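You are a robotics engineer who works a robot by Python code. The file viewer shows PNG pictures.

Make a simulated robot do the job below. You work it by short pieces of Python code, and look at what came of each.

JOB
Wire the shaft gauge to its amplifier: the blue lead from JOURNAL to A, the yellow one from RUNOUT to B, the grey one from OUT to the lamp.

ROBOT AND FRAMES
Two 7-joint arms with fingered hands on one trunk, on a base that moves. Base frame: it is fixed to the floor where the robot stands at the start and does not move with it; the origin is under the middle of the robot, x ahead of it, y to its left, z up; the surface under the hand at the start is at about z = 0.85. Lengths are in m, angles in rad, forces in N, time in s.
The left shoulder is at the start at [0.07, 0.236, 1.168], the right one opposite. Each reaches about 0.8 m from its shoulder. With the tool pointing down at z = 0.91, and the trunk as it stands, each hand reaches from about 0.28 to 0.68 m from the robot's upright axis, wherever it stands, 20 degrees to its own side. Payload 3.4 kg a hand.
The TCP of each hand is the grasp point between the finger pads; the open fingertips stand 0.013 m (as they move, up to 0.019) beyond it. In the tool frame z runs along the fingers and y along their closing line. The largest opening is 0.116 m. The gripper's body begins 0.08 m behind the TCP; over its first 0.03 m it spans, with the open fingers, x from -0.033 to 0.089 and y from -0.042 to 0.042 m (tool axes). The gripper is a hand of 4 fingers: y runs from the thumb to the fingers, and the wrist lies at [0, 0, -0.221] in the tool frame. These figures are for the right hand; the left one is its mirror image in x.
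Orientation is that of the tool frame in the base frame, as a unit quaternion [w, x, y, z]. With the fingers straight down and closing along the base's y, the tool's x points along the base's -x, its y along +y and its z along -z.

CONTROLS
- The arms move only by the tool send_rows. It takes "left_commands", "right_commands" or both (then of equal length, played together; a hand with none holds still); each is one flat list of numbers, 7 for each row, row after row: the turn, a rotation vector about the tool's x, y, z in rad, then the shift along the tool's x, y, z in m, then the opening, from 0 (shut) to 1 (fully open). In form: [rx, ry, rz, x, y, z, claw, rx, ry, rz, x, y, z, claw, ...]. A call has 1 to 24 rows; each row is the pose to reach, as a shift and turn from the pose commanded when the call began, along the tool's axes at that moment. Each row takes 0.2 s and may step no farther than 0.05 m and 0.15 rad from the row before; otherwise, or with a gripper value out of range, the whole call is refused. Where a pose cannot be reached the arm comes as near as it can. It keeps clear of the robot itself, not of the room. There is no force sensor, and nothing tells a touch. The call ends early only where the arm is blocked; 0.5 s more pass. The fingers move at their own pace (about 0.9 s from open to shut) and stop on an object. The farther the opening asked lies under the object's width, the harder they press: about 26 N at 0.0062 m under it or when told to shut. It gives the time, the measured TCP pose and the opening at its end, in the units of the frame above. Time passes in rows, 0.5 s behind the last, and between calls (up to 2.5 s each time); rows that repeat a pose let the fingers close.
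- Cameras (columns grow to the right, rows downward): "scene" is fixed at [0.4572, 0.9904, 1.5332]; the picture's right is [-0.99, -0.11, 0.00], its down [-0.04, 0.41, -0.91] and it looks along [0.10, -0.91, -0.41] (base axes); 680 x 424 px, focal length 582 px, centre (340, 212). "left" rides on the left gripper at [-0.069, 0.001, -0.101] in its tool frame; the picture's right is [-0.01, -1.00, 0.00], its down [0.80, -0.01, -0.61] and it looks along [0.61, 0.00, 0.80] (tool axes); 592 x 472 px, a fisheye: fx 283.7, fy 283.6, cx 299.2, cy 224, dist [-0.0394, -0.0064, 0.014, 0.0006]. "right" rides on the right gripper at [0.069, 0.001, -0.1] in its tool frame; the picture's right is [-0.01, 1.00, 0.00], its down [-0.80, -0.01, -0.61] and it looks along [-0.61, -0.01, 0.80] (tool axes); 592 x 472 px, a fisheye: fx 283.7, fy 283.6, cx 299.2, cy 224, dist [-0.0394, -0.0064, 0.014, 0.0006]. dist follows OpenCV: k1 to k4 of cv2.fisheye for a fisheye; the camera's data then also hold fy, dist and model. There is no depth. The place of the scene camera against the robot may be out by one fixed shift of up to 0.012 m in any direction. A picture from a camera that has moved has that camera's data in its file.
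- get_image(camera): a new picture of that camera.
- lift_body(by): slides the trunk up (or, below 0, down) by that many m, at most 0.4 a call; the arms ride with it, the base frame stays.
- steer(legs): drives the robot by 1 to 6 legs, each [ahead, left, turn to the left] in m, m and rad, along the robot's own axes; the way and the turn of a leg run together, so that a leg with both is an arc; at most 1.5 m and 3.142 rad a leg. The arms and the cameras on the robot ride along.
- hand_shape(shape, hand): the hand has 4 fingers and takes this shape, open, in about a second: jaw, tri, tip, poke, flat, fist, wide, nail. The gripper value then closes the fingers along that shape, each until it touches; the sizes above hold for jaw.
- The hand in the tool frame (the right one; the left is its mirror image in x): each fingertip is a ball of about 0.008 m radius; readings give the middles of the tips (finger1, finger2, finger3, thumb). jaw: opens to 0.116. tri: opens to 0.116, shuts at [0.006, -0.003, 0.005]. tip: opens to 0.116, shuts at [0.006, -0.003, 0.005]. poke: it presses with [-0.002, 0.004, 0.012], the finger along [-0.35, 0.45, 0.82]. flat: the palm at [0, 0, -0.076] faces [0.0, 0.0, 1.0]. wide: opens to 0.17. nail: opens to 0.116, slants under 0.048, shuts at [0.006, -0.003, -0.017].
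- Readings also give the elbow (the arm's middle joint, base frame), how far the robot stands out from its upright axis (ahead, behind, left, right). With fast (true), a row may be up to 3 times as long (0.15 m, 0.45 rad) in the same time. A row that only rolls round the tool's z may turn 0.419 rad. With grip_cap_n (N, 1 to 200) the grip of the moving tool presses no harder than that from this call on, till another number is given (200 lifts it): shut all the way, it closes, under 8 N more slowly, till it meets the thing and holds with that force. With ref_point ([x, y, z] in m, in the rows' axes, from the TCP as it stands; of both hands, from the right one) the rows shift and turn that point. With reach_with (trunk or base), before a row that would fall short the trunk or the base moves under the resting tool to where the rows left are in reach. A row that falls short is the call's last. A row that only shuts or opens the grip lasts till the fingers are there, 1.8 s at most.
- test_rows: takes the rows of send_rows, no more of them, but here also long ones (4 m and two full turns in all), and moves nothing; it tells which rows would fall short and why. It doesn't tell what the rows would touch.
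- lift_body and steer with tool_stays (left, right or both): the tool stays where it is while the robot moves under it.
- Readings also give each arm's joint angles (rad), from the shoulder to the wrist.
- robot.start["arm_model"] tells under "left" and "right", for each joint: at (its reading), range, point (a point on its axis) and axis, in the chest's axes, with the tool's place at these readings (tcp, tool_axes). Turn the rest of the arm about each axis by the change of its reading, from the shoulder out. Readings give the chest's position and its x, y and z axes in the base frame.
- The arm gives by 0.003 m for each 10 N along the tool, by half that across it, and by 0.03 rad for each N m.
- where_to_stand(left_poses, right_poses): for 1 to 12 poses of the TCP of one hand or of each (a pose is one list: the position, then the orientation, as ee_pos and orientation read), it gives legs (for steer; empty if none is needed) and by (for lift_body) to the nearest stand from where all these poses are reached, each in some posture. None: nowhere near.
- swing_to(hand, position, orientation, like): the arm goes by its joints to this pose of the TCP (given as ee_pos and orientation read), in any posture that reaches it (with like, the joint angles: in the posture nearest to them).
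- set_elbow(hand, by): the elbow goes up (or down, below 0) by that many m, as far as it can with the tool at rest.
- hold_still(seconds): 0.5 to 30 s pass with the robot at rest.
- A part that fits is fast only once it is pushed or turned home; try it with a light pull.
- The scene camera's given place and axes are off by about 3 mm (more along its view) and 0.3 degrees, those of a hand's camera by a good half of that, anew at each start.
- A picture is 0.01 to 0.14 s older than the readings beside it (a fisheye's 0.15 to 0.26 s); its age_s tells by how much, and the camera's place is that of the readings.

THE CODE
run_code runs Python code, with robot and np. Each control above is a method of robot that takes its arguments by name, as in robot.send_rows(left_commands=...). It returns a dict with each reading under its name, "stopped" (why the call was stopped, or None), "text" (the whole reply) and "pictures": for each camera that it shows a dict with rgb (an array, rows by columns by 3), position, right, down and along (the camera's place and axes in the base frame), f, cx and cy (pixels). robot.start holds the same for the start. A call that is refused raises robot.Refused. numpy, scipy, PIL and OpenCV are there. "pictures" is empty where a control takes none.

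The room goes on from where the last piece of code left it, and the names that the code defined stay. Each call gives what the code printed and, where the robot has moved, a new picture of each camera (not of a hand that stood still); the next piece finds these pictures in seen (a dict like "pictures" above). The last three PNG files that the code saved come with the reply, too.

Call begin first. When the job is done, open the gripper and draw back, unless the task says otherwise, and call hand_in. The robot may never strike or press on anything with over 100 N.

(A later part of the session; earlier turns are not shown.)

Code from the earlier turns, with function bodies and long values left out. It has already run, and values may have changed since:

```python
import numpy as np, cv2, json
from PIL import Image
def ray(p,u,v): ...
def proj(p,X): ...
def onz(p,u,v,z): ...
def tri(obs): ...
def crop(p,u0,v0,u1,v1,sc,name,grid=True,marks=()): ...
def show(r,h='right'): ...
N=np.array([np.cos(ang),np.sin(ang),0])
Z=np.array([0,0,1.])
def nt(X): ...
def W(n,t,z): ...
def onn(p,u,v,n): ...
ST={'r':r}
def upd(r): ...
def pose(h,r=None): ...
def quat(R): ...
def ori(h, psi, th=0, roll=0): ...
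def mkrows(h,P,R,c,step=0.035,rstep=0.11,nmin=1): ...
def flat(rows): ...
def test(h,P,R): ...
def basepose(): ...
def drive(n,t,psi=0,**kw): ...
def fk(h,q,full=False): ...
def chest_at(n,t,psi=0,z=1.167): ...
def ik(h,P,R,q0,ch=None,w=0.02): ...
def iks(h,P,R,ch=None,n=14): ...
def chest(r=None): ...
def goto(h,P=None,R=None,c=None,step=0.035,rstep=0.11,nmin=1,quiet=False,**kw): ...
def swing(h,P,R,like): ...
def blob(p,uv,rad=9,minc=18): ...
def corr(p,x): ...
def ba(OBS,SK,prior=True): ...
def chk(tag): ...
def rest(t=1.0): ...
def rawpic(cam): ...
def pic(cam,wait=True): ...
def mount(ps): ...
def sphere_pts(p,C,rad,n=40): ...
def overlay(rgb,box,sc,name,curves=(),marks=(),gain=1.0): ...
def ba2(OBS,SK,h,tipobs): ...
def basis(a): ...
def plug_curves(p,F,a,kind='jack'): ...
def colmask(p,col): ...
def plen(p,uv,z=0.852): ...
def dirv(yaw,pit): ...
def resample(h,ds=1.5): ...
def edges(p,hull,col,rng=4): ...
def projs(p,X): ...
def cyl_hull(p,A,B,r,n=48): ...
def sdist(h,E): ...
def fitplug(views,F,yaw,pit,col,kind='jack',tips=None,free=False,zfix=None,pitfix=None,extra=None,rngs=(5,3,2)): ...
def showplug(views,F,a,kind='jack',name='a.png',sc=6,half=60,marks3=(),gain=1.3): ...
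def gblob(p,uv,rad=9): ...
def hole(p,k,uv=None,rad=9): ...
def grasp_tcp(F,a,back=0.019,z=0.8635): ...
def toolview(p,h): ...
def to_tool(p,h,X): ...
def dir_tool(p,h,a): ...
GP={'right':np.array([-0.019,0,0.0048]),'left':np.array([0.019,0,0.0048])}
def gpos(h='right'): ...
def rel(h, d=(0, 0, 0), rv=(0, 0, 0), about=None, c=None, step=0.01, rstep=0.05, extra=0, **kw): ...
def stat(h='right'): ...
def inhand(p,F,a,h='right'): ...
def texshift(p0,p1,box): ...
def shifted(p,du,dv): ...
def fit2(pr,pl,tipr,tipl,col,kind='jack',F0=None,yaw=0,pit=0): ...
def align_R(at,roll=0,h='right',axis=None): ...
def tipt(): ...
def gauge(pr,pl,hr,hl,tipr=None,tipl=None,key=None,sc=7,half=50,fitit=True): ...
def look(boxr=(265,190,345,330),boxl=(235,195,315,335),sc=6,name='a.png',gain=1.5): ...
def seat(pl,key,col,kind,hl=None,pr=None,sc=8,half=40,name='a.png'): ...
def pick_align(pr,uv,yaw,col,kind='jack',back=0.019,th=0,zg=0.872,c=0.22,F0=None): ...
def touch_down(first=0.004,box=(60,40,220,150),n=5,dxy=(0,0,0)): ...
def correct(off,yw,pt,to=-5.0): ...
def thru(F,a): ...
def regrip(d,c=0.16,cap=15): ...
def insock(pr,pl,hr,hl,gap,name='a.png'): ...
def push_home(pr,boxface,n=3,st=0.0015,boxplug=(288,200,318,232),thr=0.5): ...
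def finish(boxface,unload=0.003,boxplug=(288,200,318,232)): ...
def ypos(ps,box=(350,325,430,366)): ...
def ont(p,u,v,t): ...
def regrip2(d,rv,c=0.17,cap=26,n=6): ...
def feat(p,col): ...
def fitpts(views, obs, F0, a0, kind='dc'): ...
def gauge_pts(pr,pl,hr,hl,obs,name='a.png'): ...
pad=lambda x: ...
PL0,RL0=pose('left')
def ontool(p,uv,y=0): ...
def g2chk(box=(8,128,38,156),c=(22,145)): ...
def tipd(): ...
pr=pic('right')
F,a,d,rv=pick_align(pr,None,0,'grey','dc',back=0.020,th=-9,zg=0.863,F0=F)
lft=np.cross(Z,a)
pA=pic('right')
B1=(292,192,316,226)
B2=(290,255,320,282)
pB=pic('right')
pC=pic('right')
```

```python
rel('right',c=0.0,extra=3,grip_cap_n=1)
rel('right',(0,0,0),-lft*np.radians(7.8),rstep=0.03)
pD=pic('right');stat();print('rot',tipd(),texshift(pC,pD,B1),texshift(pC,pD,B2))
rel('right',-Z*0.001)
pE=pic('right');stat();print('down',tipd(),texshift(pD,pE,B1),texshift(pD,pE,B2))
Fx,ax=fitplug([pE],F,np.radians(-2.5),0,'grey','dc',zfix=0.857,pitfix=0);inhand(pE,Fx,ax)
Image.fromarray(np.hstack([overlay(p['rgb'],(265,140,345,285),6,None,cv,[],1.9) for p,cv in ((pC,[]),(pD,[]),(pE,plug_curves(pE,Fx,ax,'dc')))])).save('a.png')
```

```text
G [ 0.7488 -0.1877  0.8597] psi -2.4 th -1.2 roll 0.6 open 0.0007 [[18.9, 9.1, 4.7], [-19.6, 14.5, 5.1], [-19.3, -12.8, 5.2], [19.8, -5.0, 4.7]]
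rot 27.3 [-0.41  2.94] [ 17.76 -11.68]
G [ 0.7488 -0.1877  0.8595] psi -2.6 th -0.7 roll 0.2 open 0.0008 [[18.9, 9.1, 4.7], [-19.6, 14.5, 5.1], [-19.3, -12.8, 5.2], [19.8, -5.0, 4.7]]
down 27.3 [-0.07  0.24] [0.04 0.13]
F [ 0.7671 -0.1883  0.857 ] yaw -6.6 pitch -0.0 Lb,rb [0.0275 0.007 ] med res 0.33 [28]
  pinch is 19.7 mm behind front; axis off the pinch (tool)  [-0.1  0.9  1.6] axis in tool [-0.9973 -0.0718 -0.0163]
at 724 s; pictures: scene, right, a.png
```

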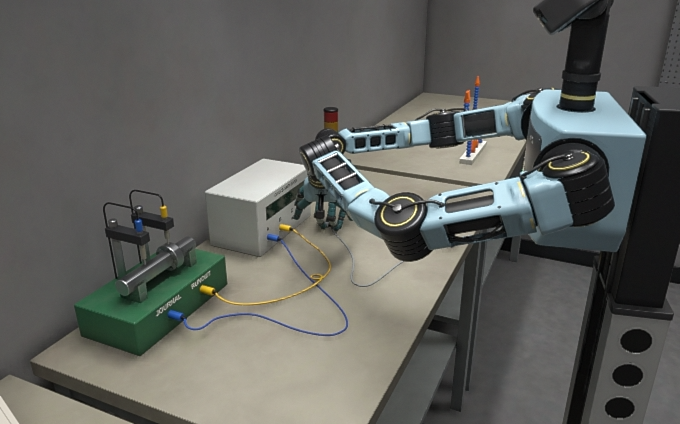

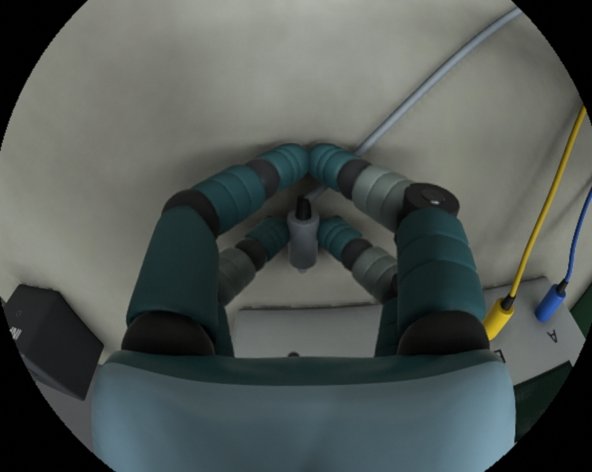

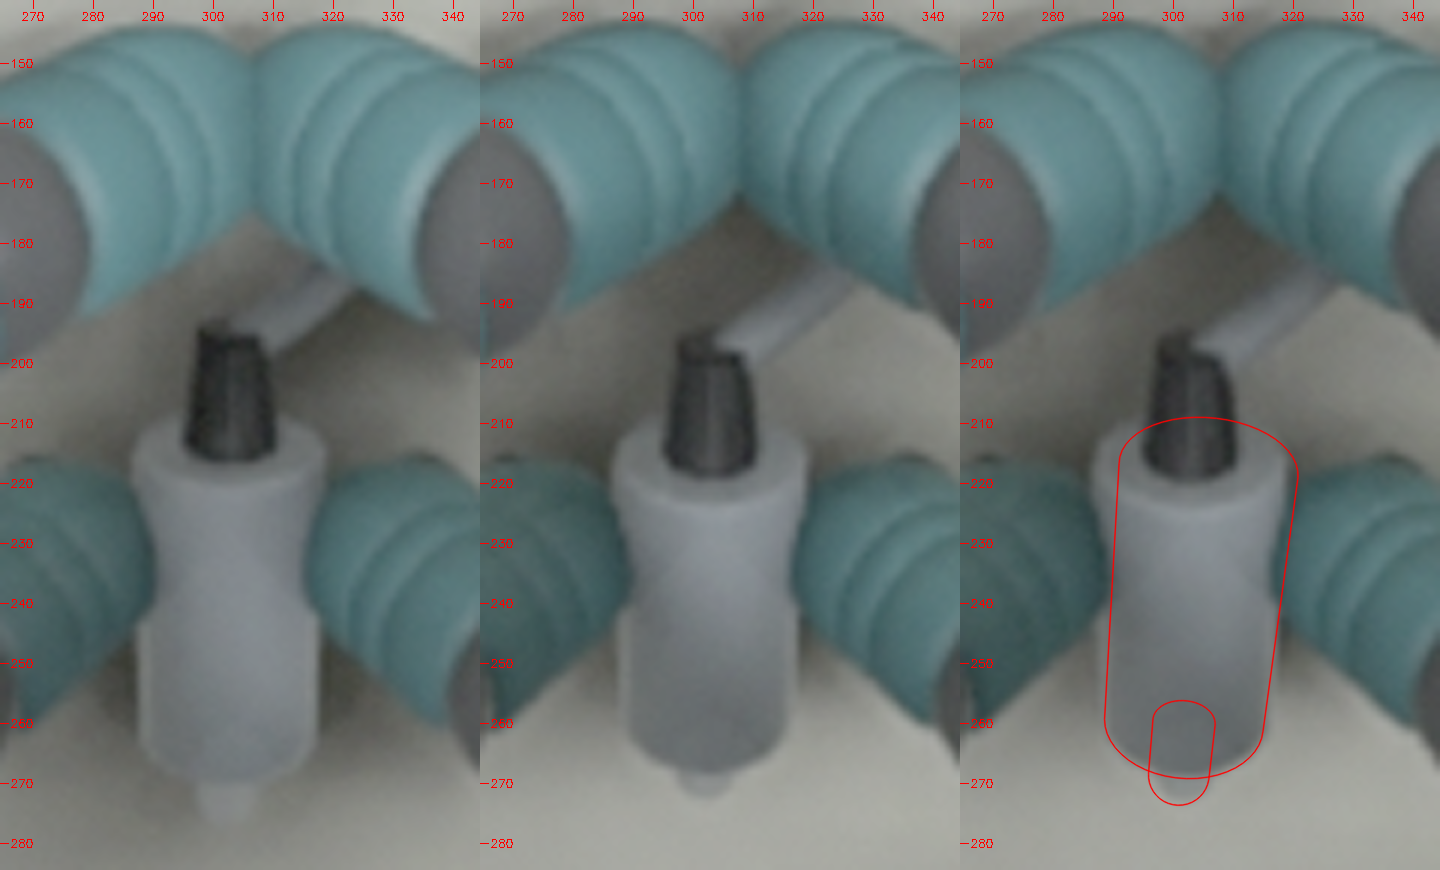

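```python
B1=(292,192,314,226);B2=(290,256,318,276)
rel('right',c=0.0,extra=3,grip_cap_n=5);pF=pic('right');print('cap5',tipd(),texshift(pE,pF,B1),texshift(pE,pF,B2))
rel('right',c=0.0,extra=3,grip_cap_n=12);pG=pic('right');print('cap12',tipd(),texshift(pE,pG,B1),texshift(pE,pG,B2))
rel('right',Z*0.008,step=0.002);pH=pic('right');stat();print('lift',tipd(),texshift(pE,pH,B1),texshift(pE,pH,B2))
for i in range(3):
    rel('right',Z*0.001*(1 if i%2==0 else -1),extra=10);pI=pic('right');print('wait',tipd(),texshift(pE,pI,B1),texshift(pE,pI,B2))
Image.fromarray(np.hstack([overlay(p['rgb'],(275,185,335,285),6,None,gain=1.9) for p in (pE,pG,pH,pI)])).save('a.png')
```

```text
cap5 25.5 [-0.24  0.16] [-0.21  0.18]
cap12 24.4 [-0.39  0.54] [-0.42  0.26]
G [ 0.7498 -0.1878  0.8648] psi -2.6 th -1.0 roll 0.2 open 0.0015 [[19.8, 6.9, 4.1], [-18.4, 12.5, 3.9], [-19.4, -12.2, 4.0], [19.4, -2.7, 4.2]]
lift 24.7 [-0.33 -0.03] [-0.33  0.15]
wait 24.7 [-0.23  0.02] [-0.31  0.18]
wait 24.7 [-0.31 -0.01] [-0.28  0.17]
wait 24.7 [-0.3  -0.01] [-0.26  0.16]
at 740 s; pictures: scene, right, a.png
```

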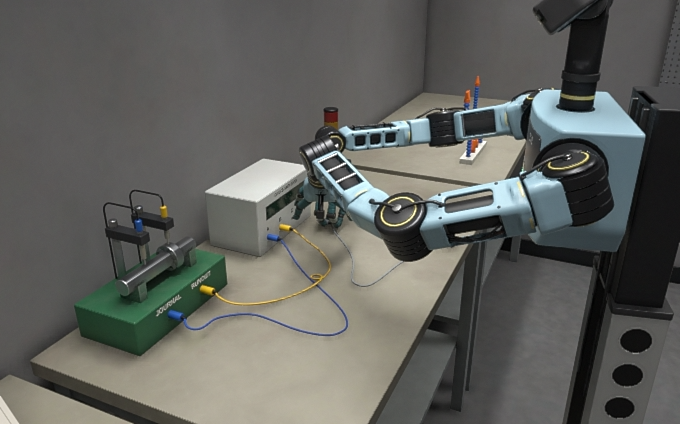

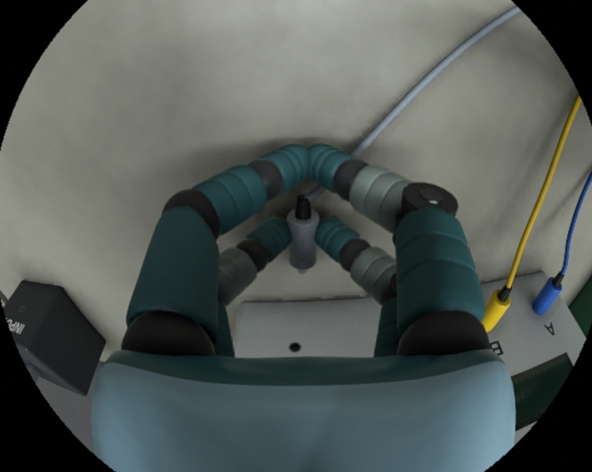

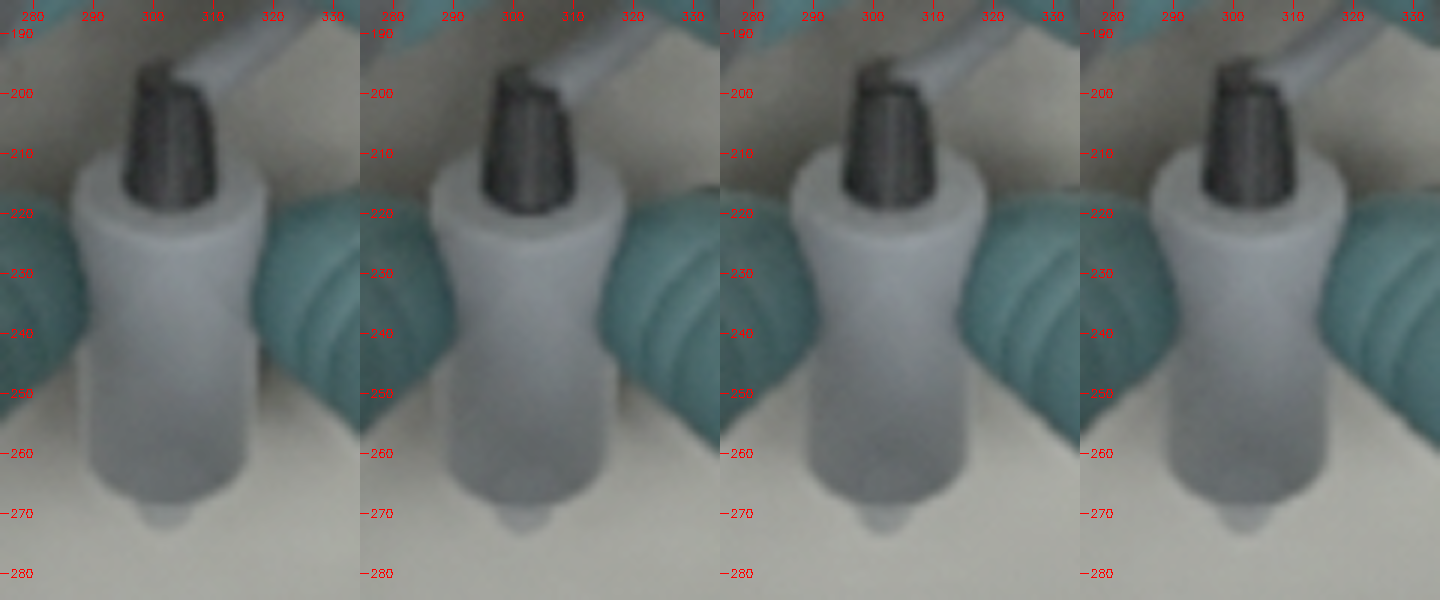

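```python
pr_g=pI
def held(): 
    p=pic('right');print('  held',texshift(pr_g,p,B1),tipd());return p
rel('right',Z*0.025,step=0.005);held();g2chk()
Rn=ori('right',0.5,-0.6,38)
Gt=W(0.755,-0.1973,0.8915)
goto('right',Gt-Rn@GP['right'],Rn,step=0.005,rstep=0.05);held();g2chk()
rel('right',W(0.772,-0.1973,0.8888)-gpos(),step=0.004);held();g2chk()
goto('left',PL0,RL0)
pr,pl=look((265,185,345,305),(290,180,380,260),sc=8,gain=1.5)
print(hole(pr,'OUT'),hole(pl,'OUT',(358,219.5),6))
```

```text
held [0.37 1.54] 24.7
  g2 shift px [0.01 0.06] [ 0.412  -0.2312  0.857 ]
right at [ 0.7362 -0.2007  0.8961] err mm [ 0.1 -0.2  0.7] rot err deg 0.3 open 0.0015 q [ 0.94  0.79 -0.88  1.14  1.72 -1.35 -1.25]
  held [1.01 1.91] 24.7
  g2 shift px [0.06 0.11] [ 0.412  -0.2314  0.857 ]
  held [0.94 1.7 ] 24.7
  g2 shift px [0.05 0.12] [ 0.412  -0.2314  0.857 ]
left at [ 0.6961 -0.0655  0.9434] err mm [1.5 0.3 1.1] rot err deg 0.08 open 0.1161 q [ 1.18  0.09 -1.12  1.09 -1.8   1.19  1.01]
G [ 0.7722 -0.1965  0.8882] psi 0.8 th -0.7 roll 37.8 open 0.0015 [[19.8, 6.9, 4.1], [-18.4, 12.5, 3.9], [-19.4, -12.2, 4.0], [19.4, -2.7, 4.2]]
(array([305.6617, 293.3487]), np.float64(9.828962844261495)) (array([356.9741, 219.0133]), np.float64(4.238525619833236))
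at 754 s; pictures: scene, right, left, a.png
```

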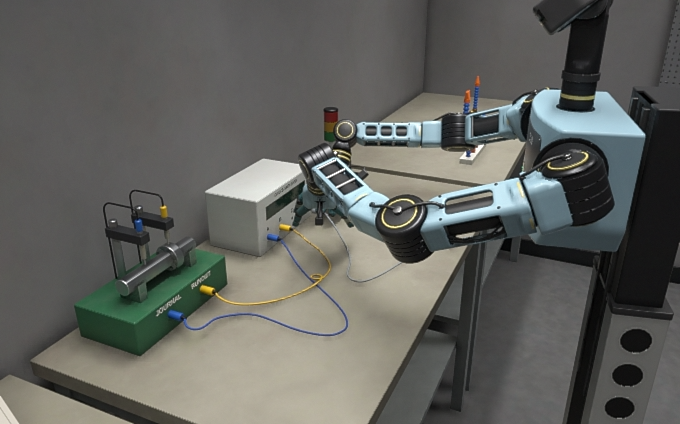

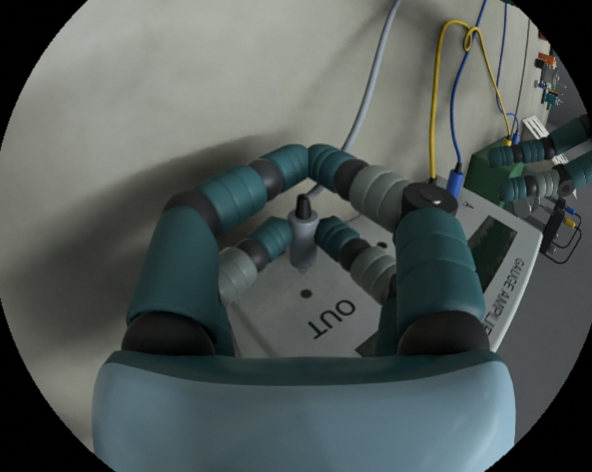

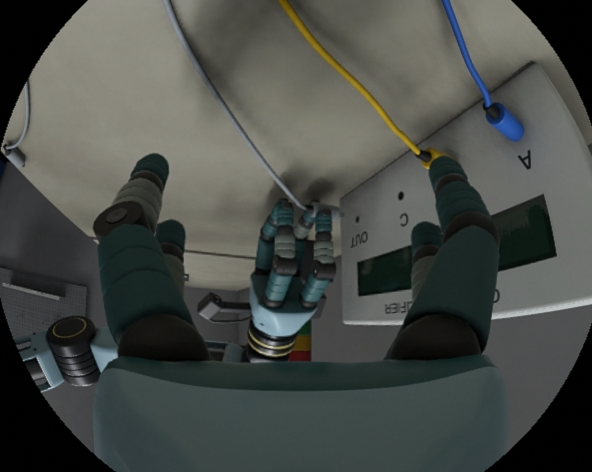

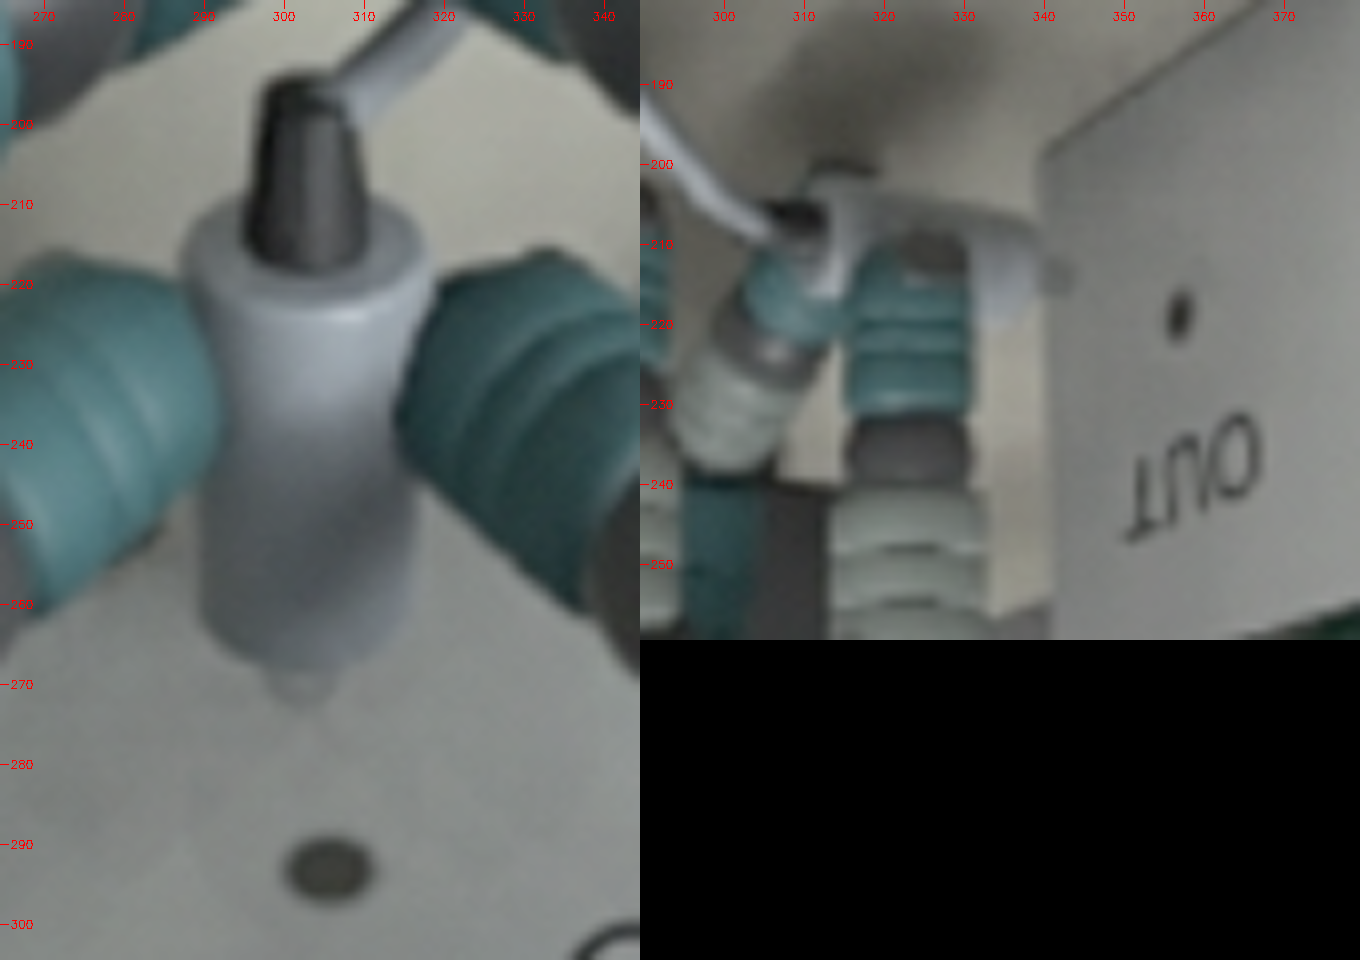

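```python
pl_g=pl;pr_g=pr
def g2chk(box=(5,140,34,170),c=(17,157)):
    p=pic('left');sh=texshift(pl_g,p,box)
    n=nt(onz(pl_g,c[0]+sh[0],c[1]+sh[1],0.857)) if sh is not None else None
    print('  g2 shift px',sh,n);return n
hr=(305.66,293.35);hl=(356.97,219.0)
off,yw,pt=gauge_pts(pr,pl,hr,hl,[[(0.00675,(302.2,268.2)),(-0.0375,(302.4,197.8)),(-0.0275,(302.9,216.3))],[(0.00675,(341.2,213.8)),(0,(336,213.0))]],name='b.png')
correct(off,0,0,to=-5)
pr,pl=look((270,225,340,305),(310,180,380,260),sc=10,gain=1.5)
print(hole(pr,'OUT',(303,277),7),hole(pl,'OUT',(357,219),5))
g2chk()
```

```text
hole [ 0.8168 -0.1969  0.8907] [[0.2, 0.3], [-0.1, -0.2]]
F [ 0.7911 -0.1972  0.8876] yaw -0.2 pitch 0.1 res [ 0.  -0.   0.3  0.1 -0.3 -0.1  0.3  0.1 -0.2 -0. ]
TIP minus hole [-16.2  -0.3  -3. ]
  pinch is 19.2 mm behind front; axis off the pinch (tool)  [-0.  -0.1  1.4] axis in tool [-0.9998 -0.0045 -0.0209]
G [ 0.7847 -0.1974  0.8906] psi 0.8 th -0.8 roll 38.0 open 0.0015 [[19.8, 6.9, 4.1], [-18.4, 12.5, 3.9], [-19.4, -12.2, 4.0], [19.4, -2.7, 4.2]]
(array([301.7346, 277.4651]), np.float64(9.847519652340283)) (array([356.6256, 219.0893]), np.float64(4.4717883457669965))
  g2 shift px [-0.01 -0.04] [ 0.4125 -0.2309  0.857 ]
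at 757 s; pictures: scene, right, b.png, a.png
```

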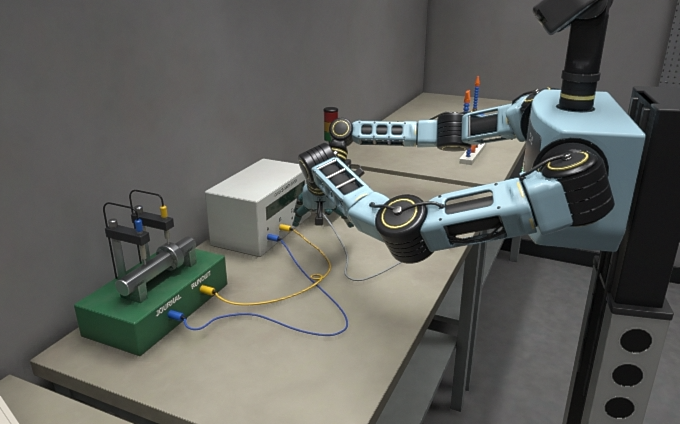

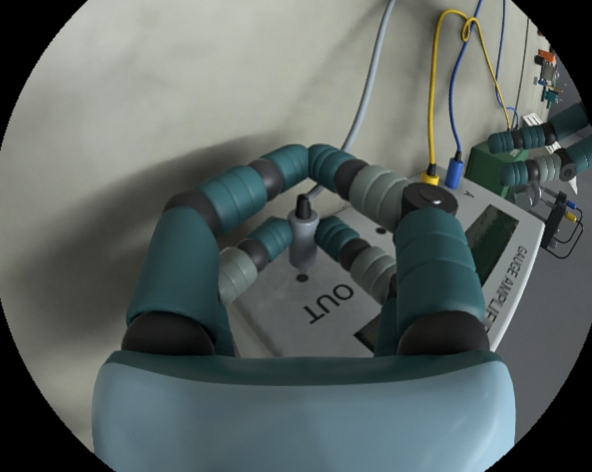

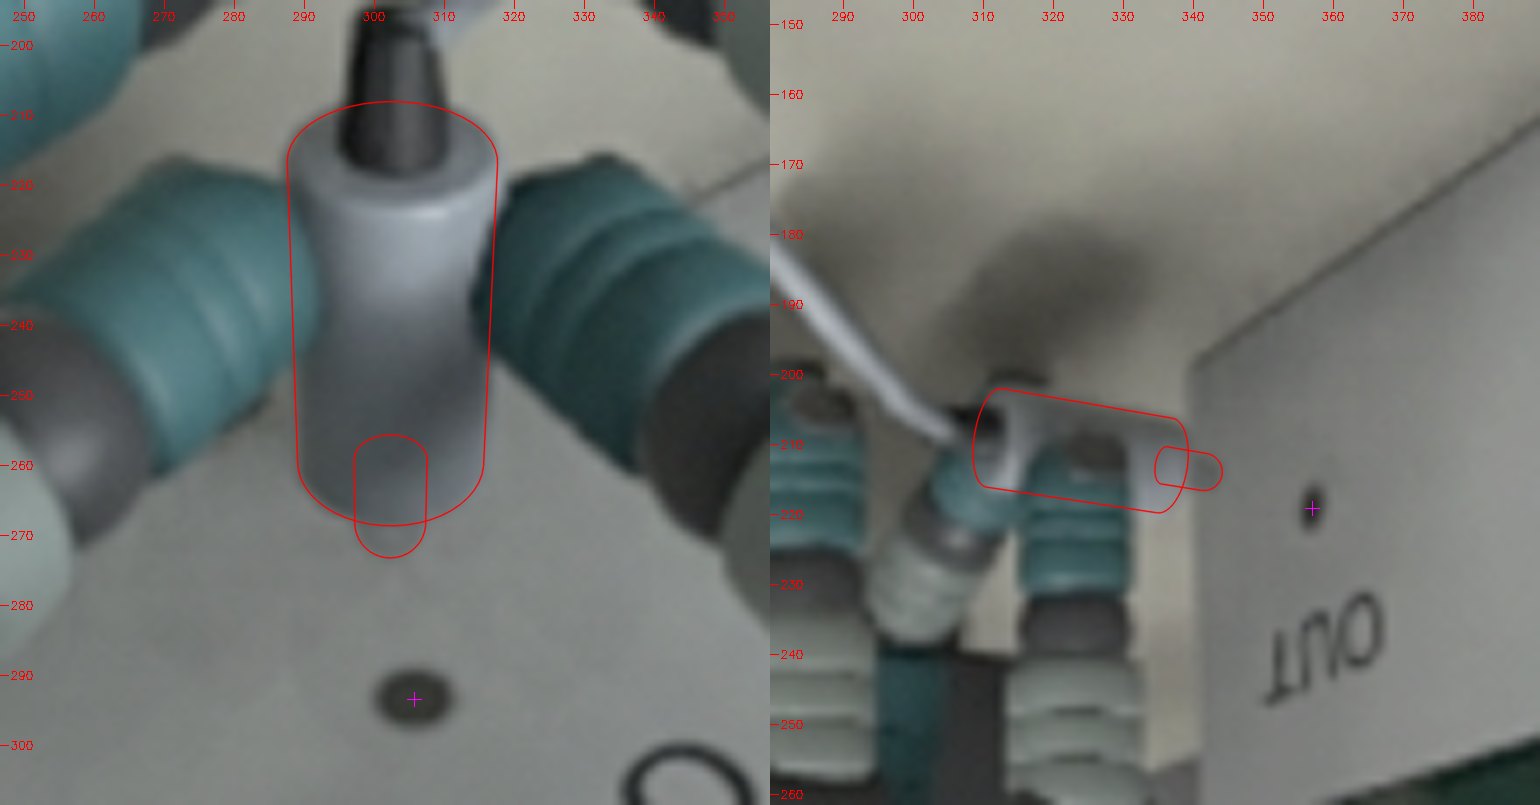

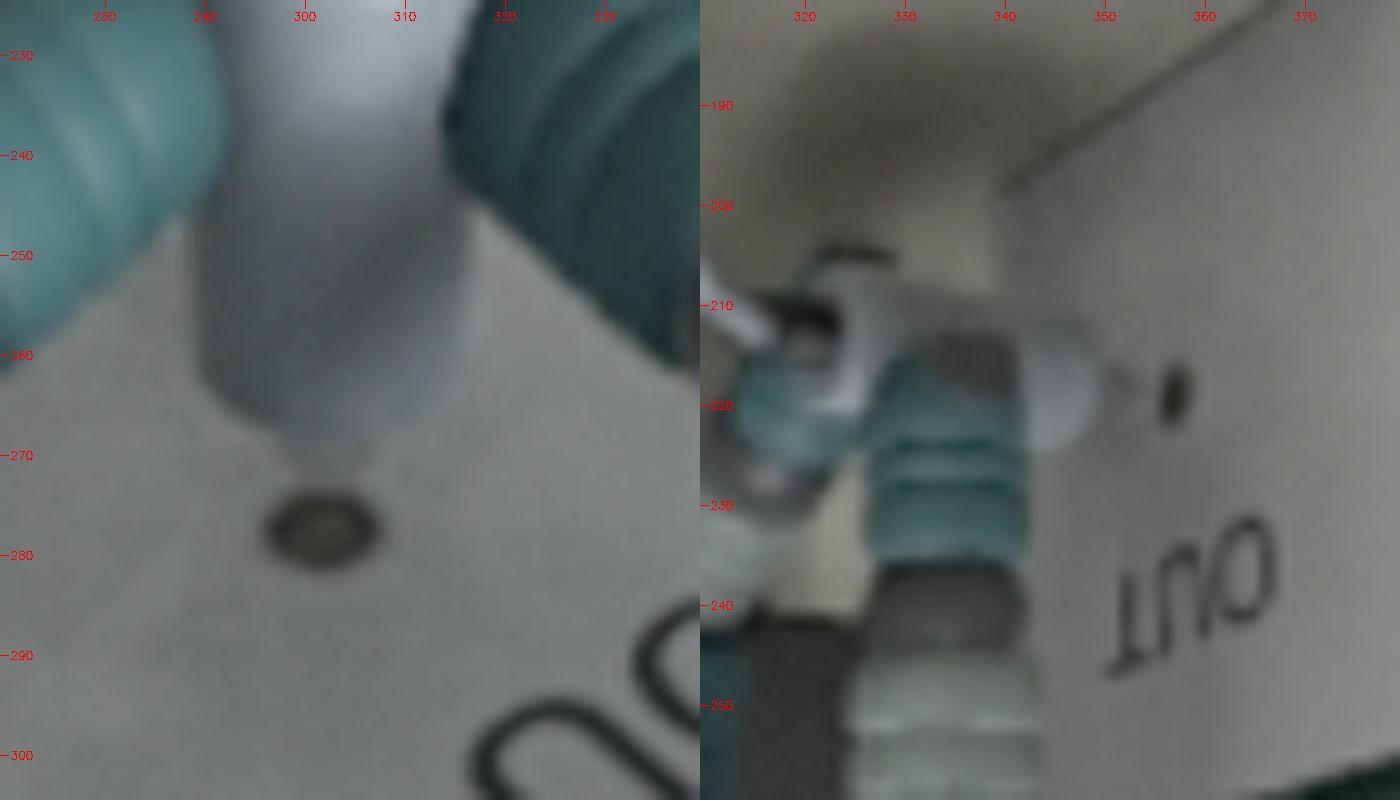

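```python
hr=(301.73,277.45);hl=(356.97,219.0)
off,yw,pt=gauge_pts(pr,pl,hr,hl,[[(0.00675,(302.2,268.4)),(-0.0375,(302.4,197.8)),(-0.0275,(302.9,216.3))],[(0.00675,(351.2,218.4)),(0,(346,217.7))]],name='b.png')
assert abs(off[1])<0.9 and abs(off[2])<0.9
rel('right',c=0.0,extra=3,grip_cap_n=20);held()
rel('right',W(0.003,-off[1]/2000,-off[2]/2000),step=0.0015)
p0=pic('right');stat();print(hole(p0,'OUT',(302,274),6))
rel('right',N*0.004,step=0.001)
pr,pl=look((270,185,340,305),(300,180,380,260),sc=8,gain=1.5)
BF=(303,285,360,325)
print('plug',texshift(p0,pr,B1),'face',texshift(p0,pr,BF),tipd())
```

```text
hole [ 0.8162 -0.196   0.8912] [[0.1, 0.1], [-0.0, -0.1]]
F [ 0.8021 -0.1958  0.8915] yaw -0.3 pitch 0.5 res [ 0.2  0.1  0.2  0.  -0.3 -0.   0.  -0.  -0.2 -0.3]
TIP minus hole [-4.6  0.1  0.4]
  pinch is 19.4 mm behind front; axis off the pinch (tool)  [-0.1 -0.1  1.7] axis in tool [-0.9995 -0.0033 -0.0311]
  held [-0.2  -0.32] 24.4
G [ 0.7871 -0.1982  0.8906] psi 0.8 th -0.7 roll 37.8 open 0.0014 [[19.8, 6.9, 4.1], [-18.0, 12.2, 4.2], [-19.4, -12.2, 4.0], [19.1, -3.0, 3.0]]
(array([303.1274, 274.3242]), np.float64(7.378799046755481))
G [ 0.7892 -0.1966  0.8922] psi 0.8 th -0.7 roll 37.9 open 0.0014 [[19.8, 6.9, 4.1], [-18.0, 12.2, 4.2], [-19.4, -12.2, 4.0], [19.1, -3.0, 3.0]]
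plug [ 0.16 -0.29] face [-1.15 -3.45] 24.4
at 763 s; pictures: scene, right, b.png, a.png
```

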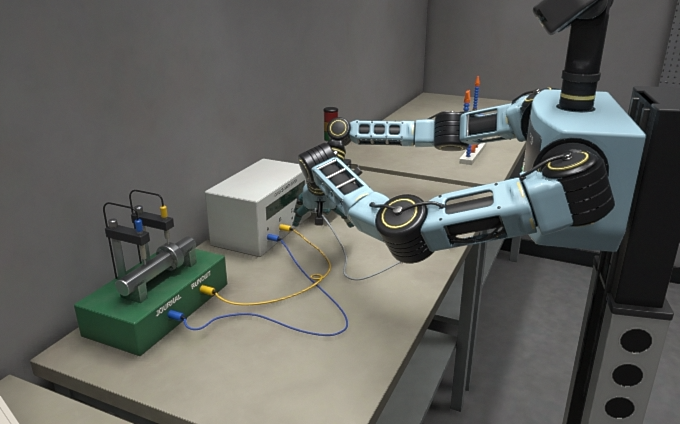

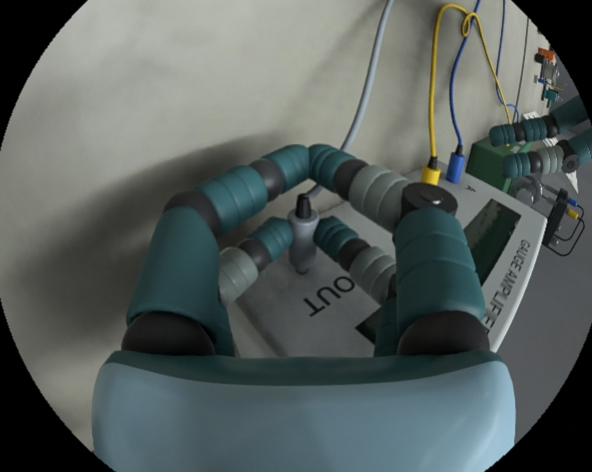

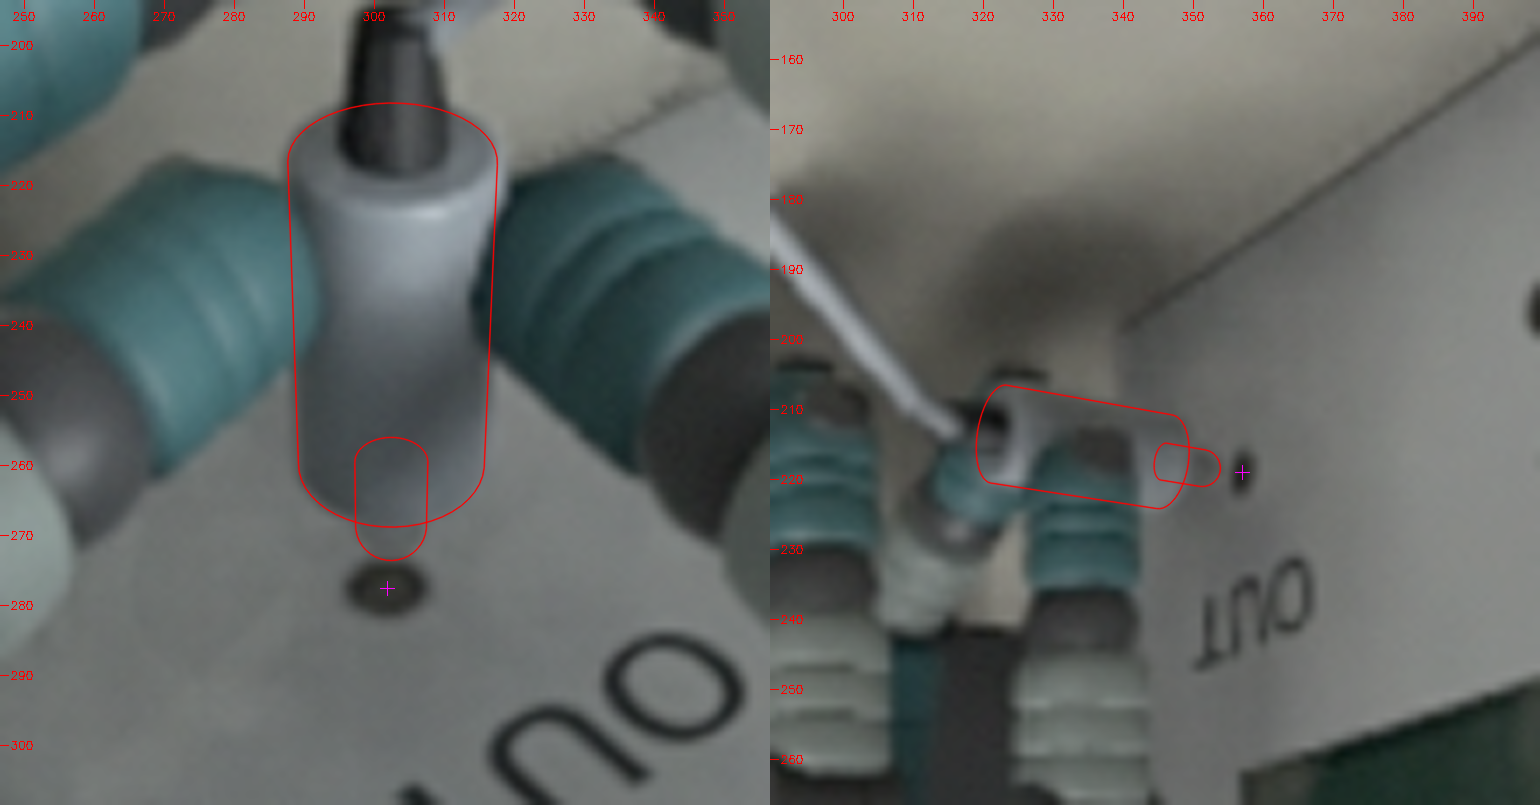

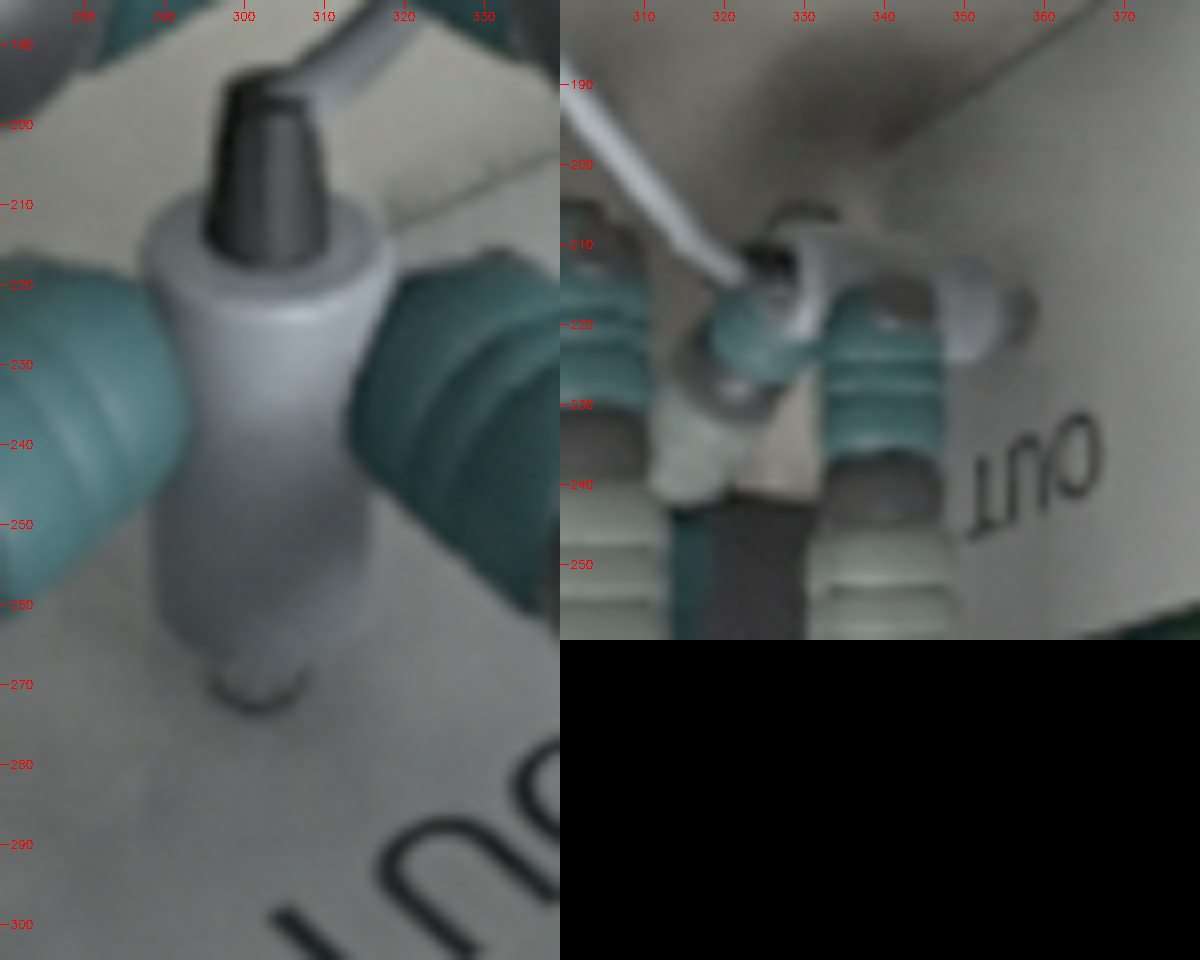

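```python
p00=pr;tot=0
for i in range(5):
    rel('right',N*0.0015,step=0.00075);p1=pic('right')
    sf=texshift(pr,p1,BF);sp=texshift(pr,p1,B1);print('face',sf,'plug',sp,'G',nt(gpos()),tipd());pr=p1
    if sp is None or abs(sp[1])>1.2 or abs(sf[1]-sp[1])<0.3: break
pr,pl=look((270,185,340,305),(300,180,380,260),sc=8,gain=1.5)
```

```text
face [ 0.72 -2.65] plug [-0.19 -0.3 ] G [ 0.7913 -0.1992  0.892 ] 24.4
face [-0.53 -1.37] plug [ 0.25 -0.32] G [ 0.794  -0.1978  0.8926] 24.4
face [-0.04  0.01] plug [ 0.   -0.27] G [ 0.7931 -0.1966  0.8913] 24.4
G [ 0.7932 -0.1966  0.8913] psi 0.8 th -0.8 roll 37.9 open 0.0014 [[19.8, 6.9, 4.1], [-18.0, 12.2, 4.2], [-19.4, -12.2, 4.0], [19.1, -3.0, 3.0]]
at 769 s; pictures: scene, right, a.png
```

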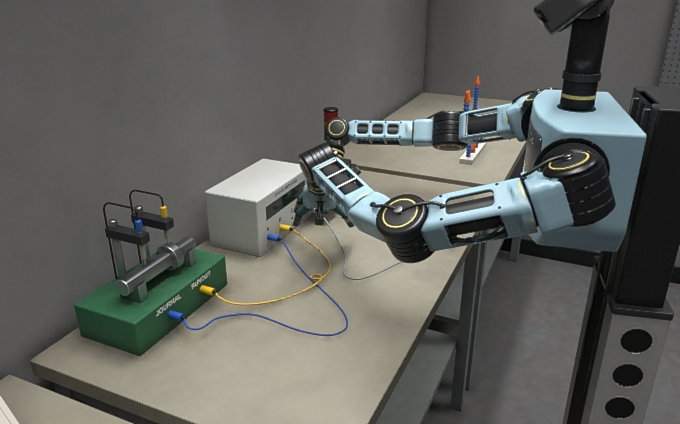

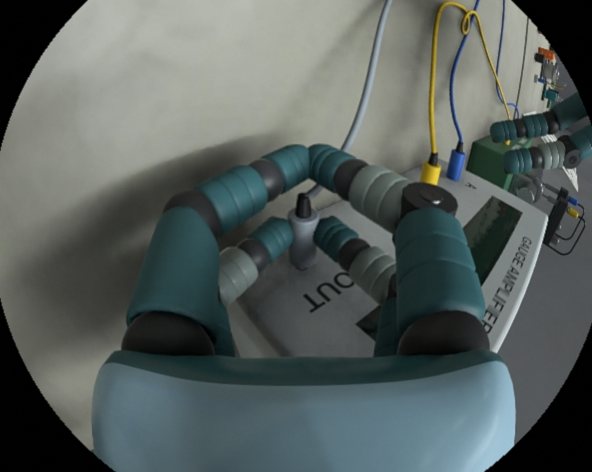

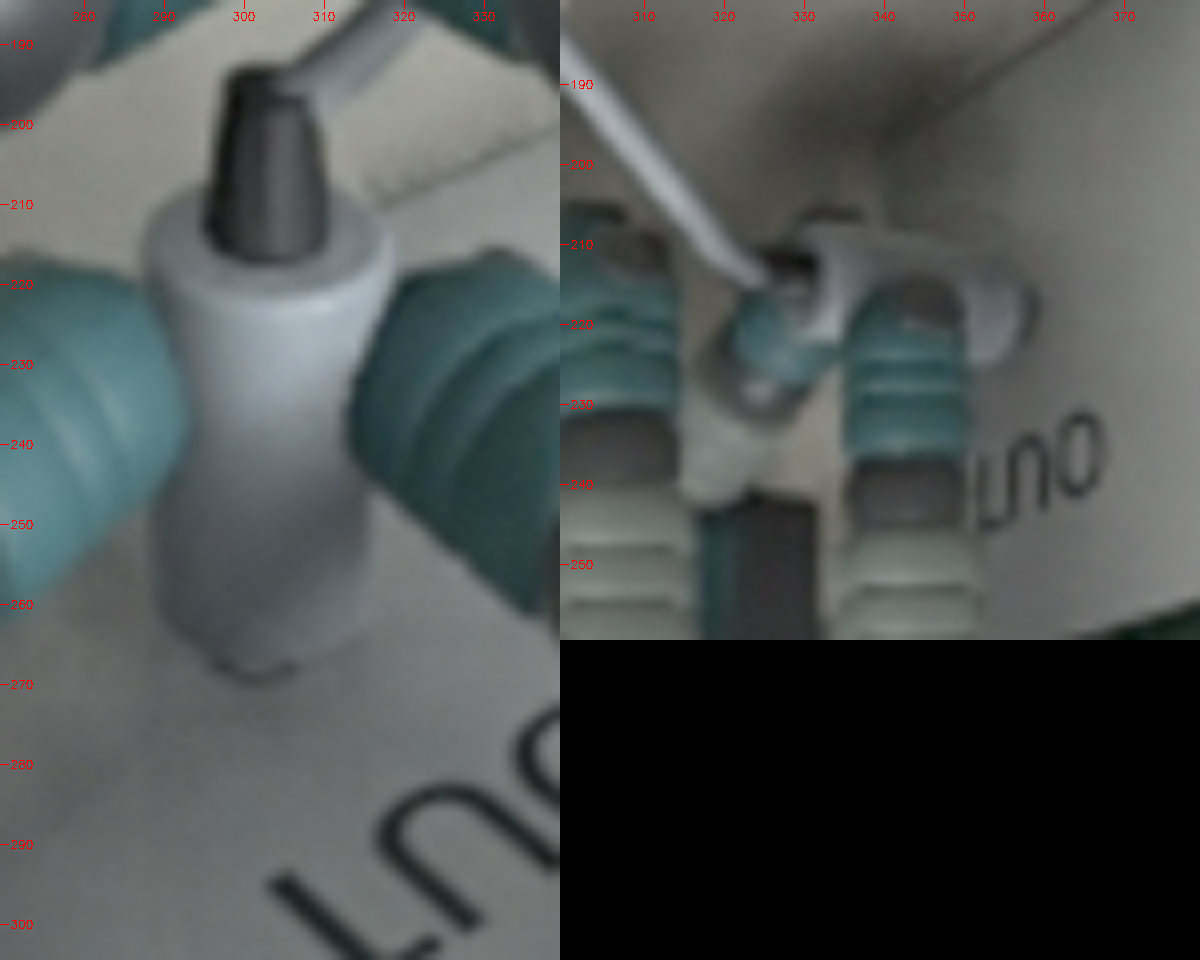

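```python
rel('right',c=0.0,extra=3,grip_cap_n=26);pr=pic('right')
BF=(300,278,356,322)
for i in range(4):
    rel('right',N*0.0015,step=0.00075);p1=pic('right')
    sf=texshift(pr,p1,BF);sp=texshift(pr,p1,B1);print('face',sf,'plug',sp,'G',nt(gpos()),tipd());pr=p1
    if sp is None or abs(sp[1])>1.2: break
pr,pl=look((270,185,340,305),(300,180,380,260),sc=8,gain=1.5)
print('amp moved?',texshift(pl_g,pl,(385,180,420,235)))
```

```text
face [ 0.33 -0.89] plug [-0.05 -0.5 ] G [ 0.7933 -0.1967  0.8919] 24.4
face [ 0.21 -1.39] plug [-0.04 -0.16] G [ 0.795  -0.1974  0.8931] 24.4
face [ 0.25 -2.65] plug [ 0.04 -0.12] G [ 0.7978 -0.1964  0.8915] 24.4
face [ 0.75 -2.44] plug [-0.16 -0.36] G [ 0.7983 -0.1971  0.8916] 24.4
G [ 0.7983 -0.1971  0.8916] psi 1.0 th -0.7 roll 37.9 open 0.0016 [[19.8, 6.9, 4.1], [-18.0, 12.2, 4.2], [-19.4, -12.2, 4.0], [19.2, -2.4, 3.0]]
amp moved? [ 0.65 -0.65]
at 778 s; pictures: scene, right, a.png
```

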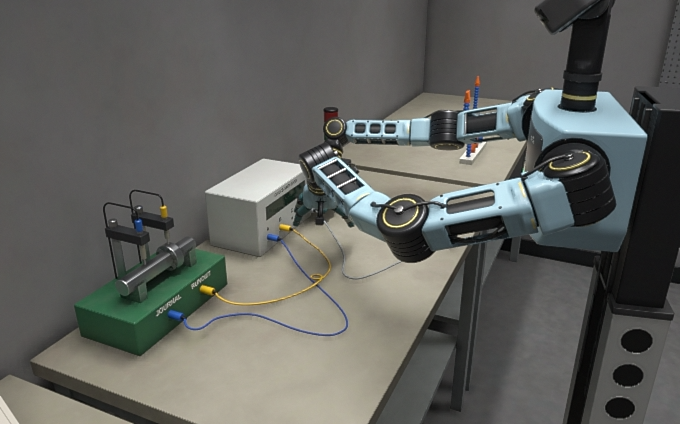

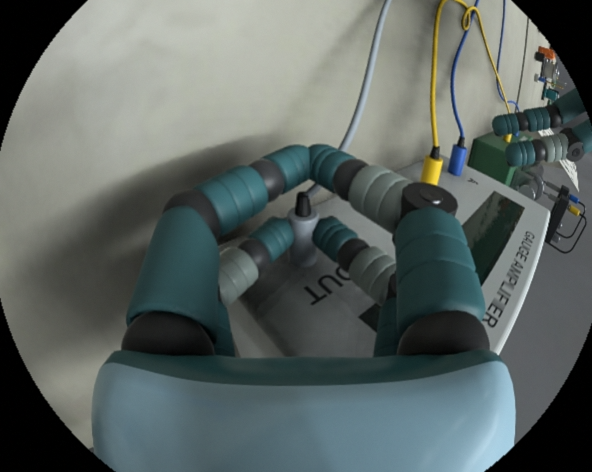

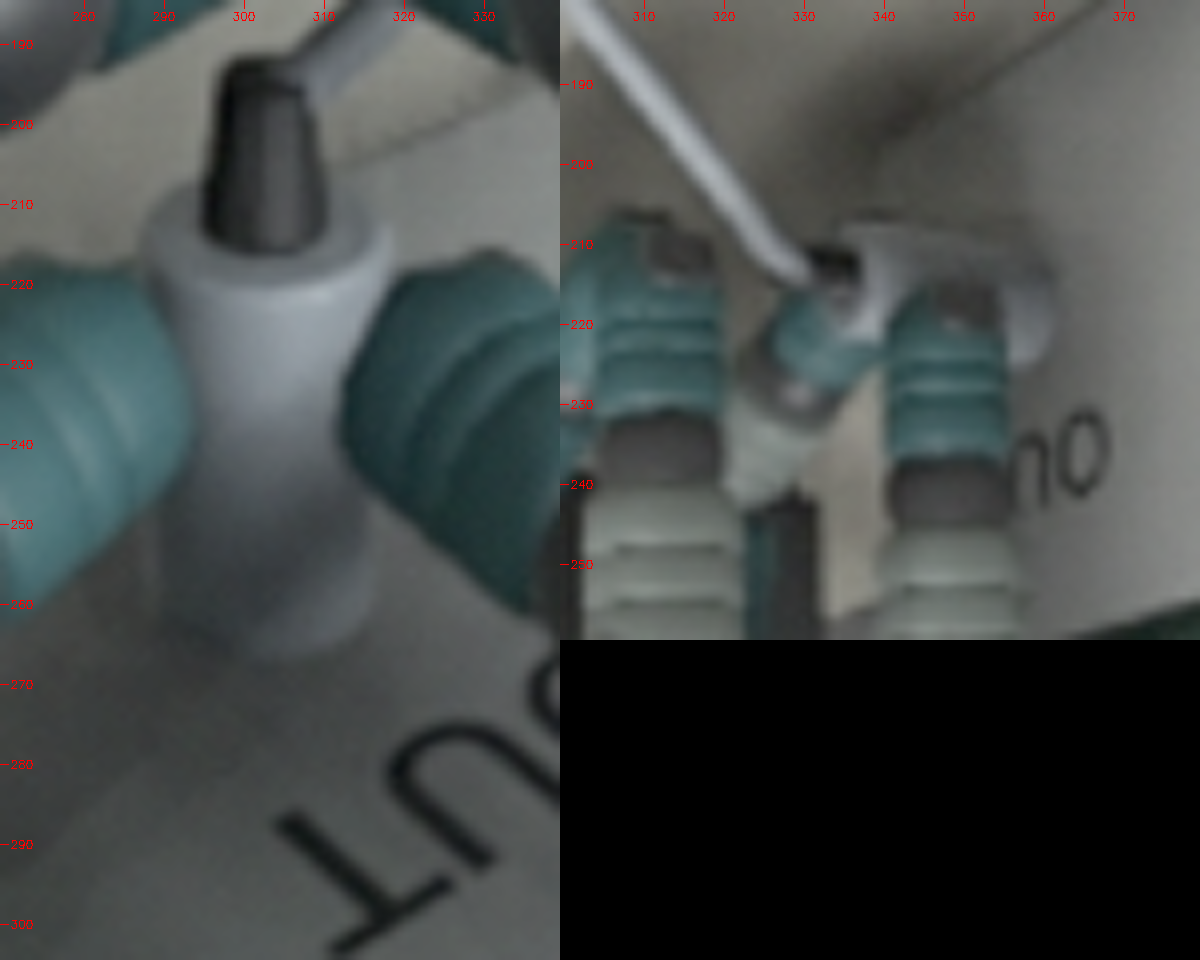

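```python
BF=(298,270,352,315)
for i in range(3):
    rel('right',N*0.0012,step=0.0006);p1=pic('right');l1=pic('left',False)
    sf=texshift(pr,p1,BF);sp=texshift(pr,p1,B1);print('face',sf,'plug',sp,'G',nt(gpos()),tipd(),'amp',texshift(pl_g,l1,(385,180,420,235)),'ref',texshift(pl_g,l1,(15,270,90,320)));pr=p1
    if sp is None or abs(sp[1])>1.2 or abs(sf[1]-sp[1])<0.4: break
pr,pl=look((270,185,340,305),(300,180,380,260),sc=8,gain=1.5)
```

```text
face [-0.47 -0.42] plug [ 0.08 -0.14] G [ 0.7985 -0.197   0.8918] 22.8 amp [ 0.84 -0.8 ] ref [0.31 0.24]
G [ 0.7985 -0.197   0.8918] psi 1.0 th -0.9 roll 38.0 open 0.0016 [[19.8, 6.9, 4.1], [-18.8, 11.8, 3.9], [-19.4, -12.2, 4.0], [19.2, -2.4, 3.0]]
at 781 s; pictures: scene, a.png
```

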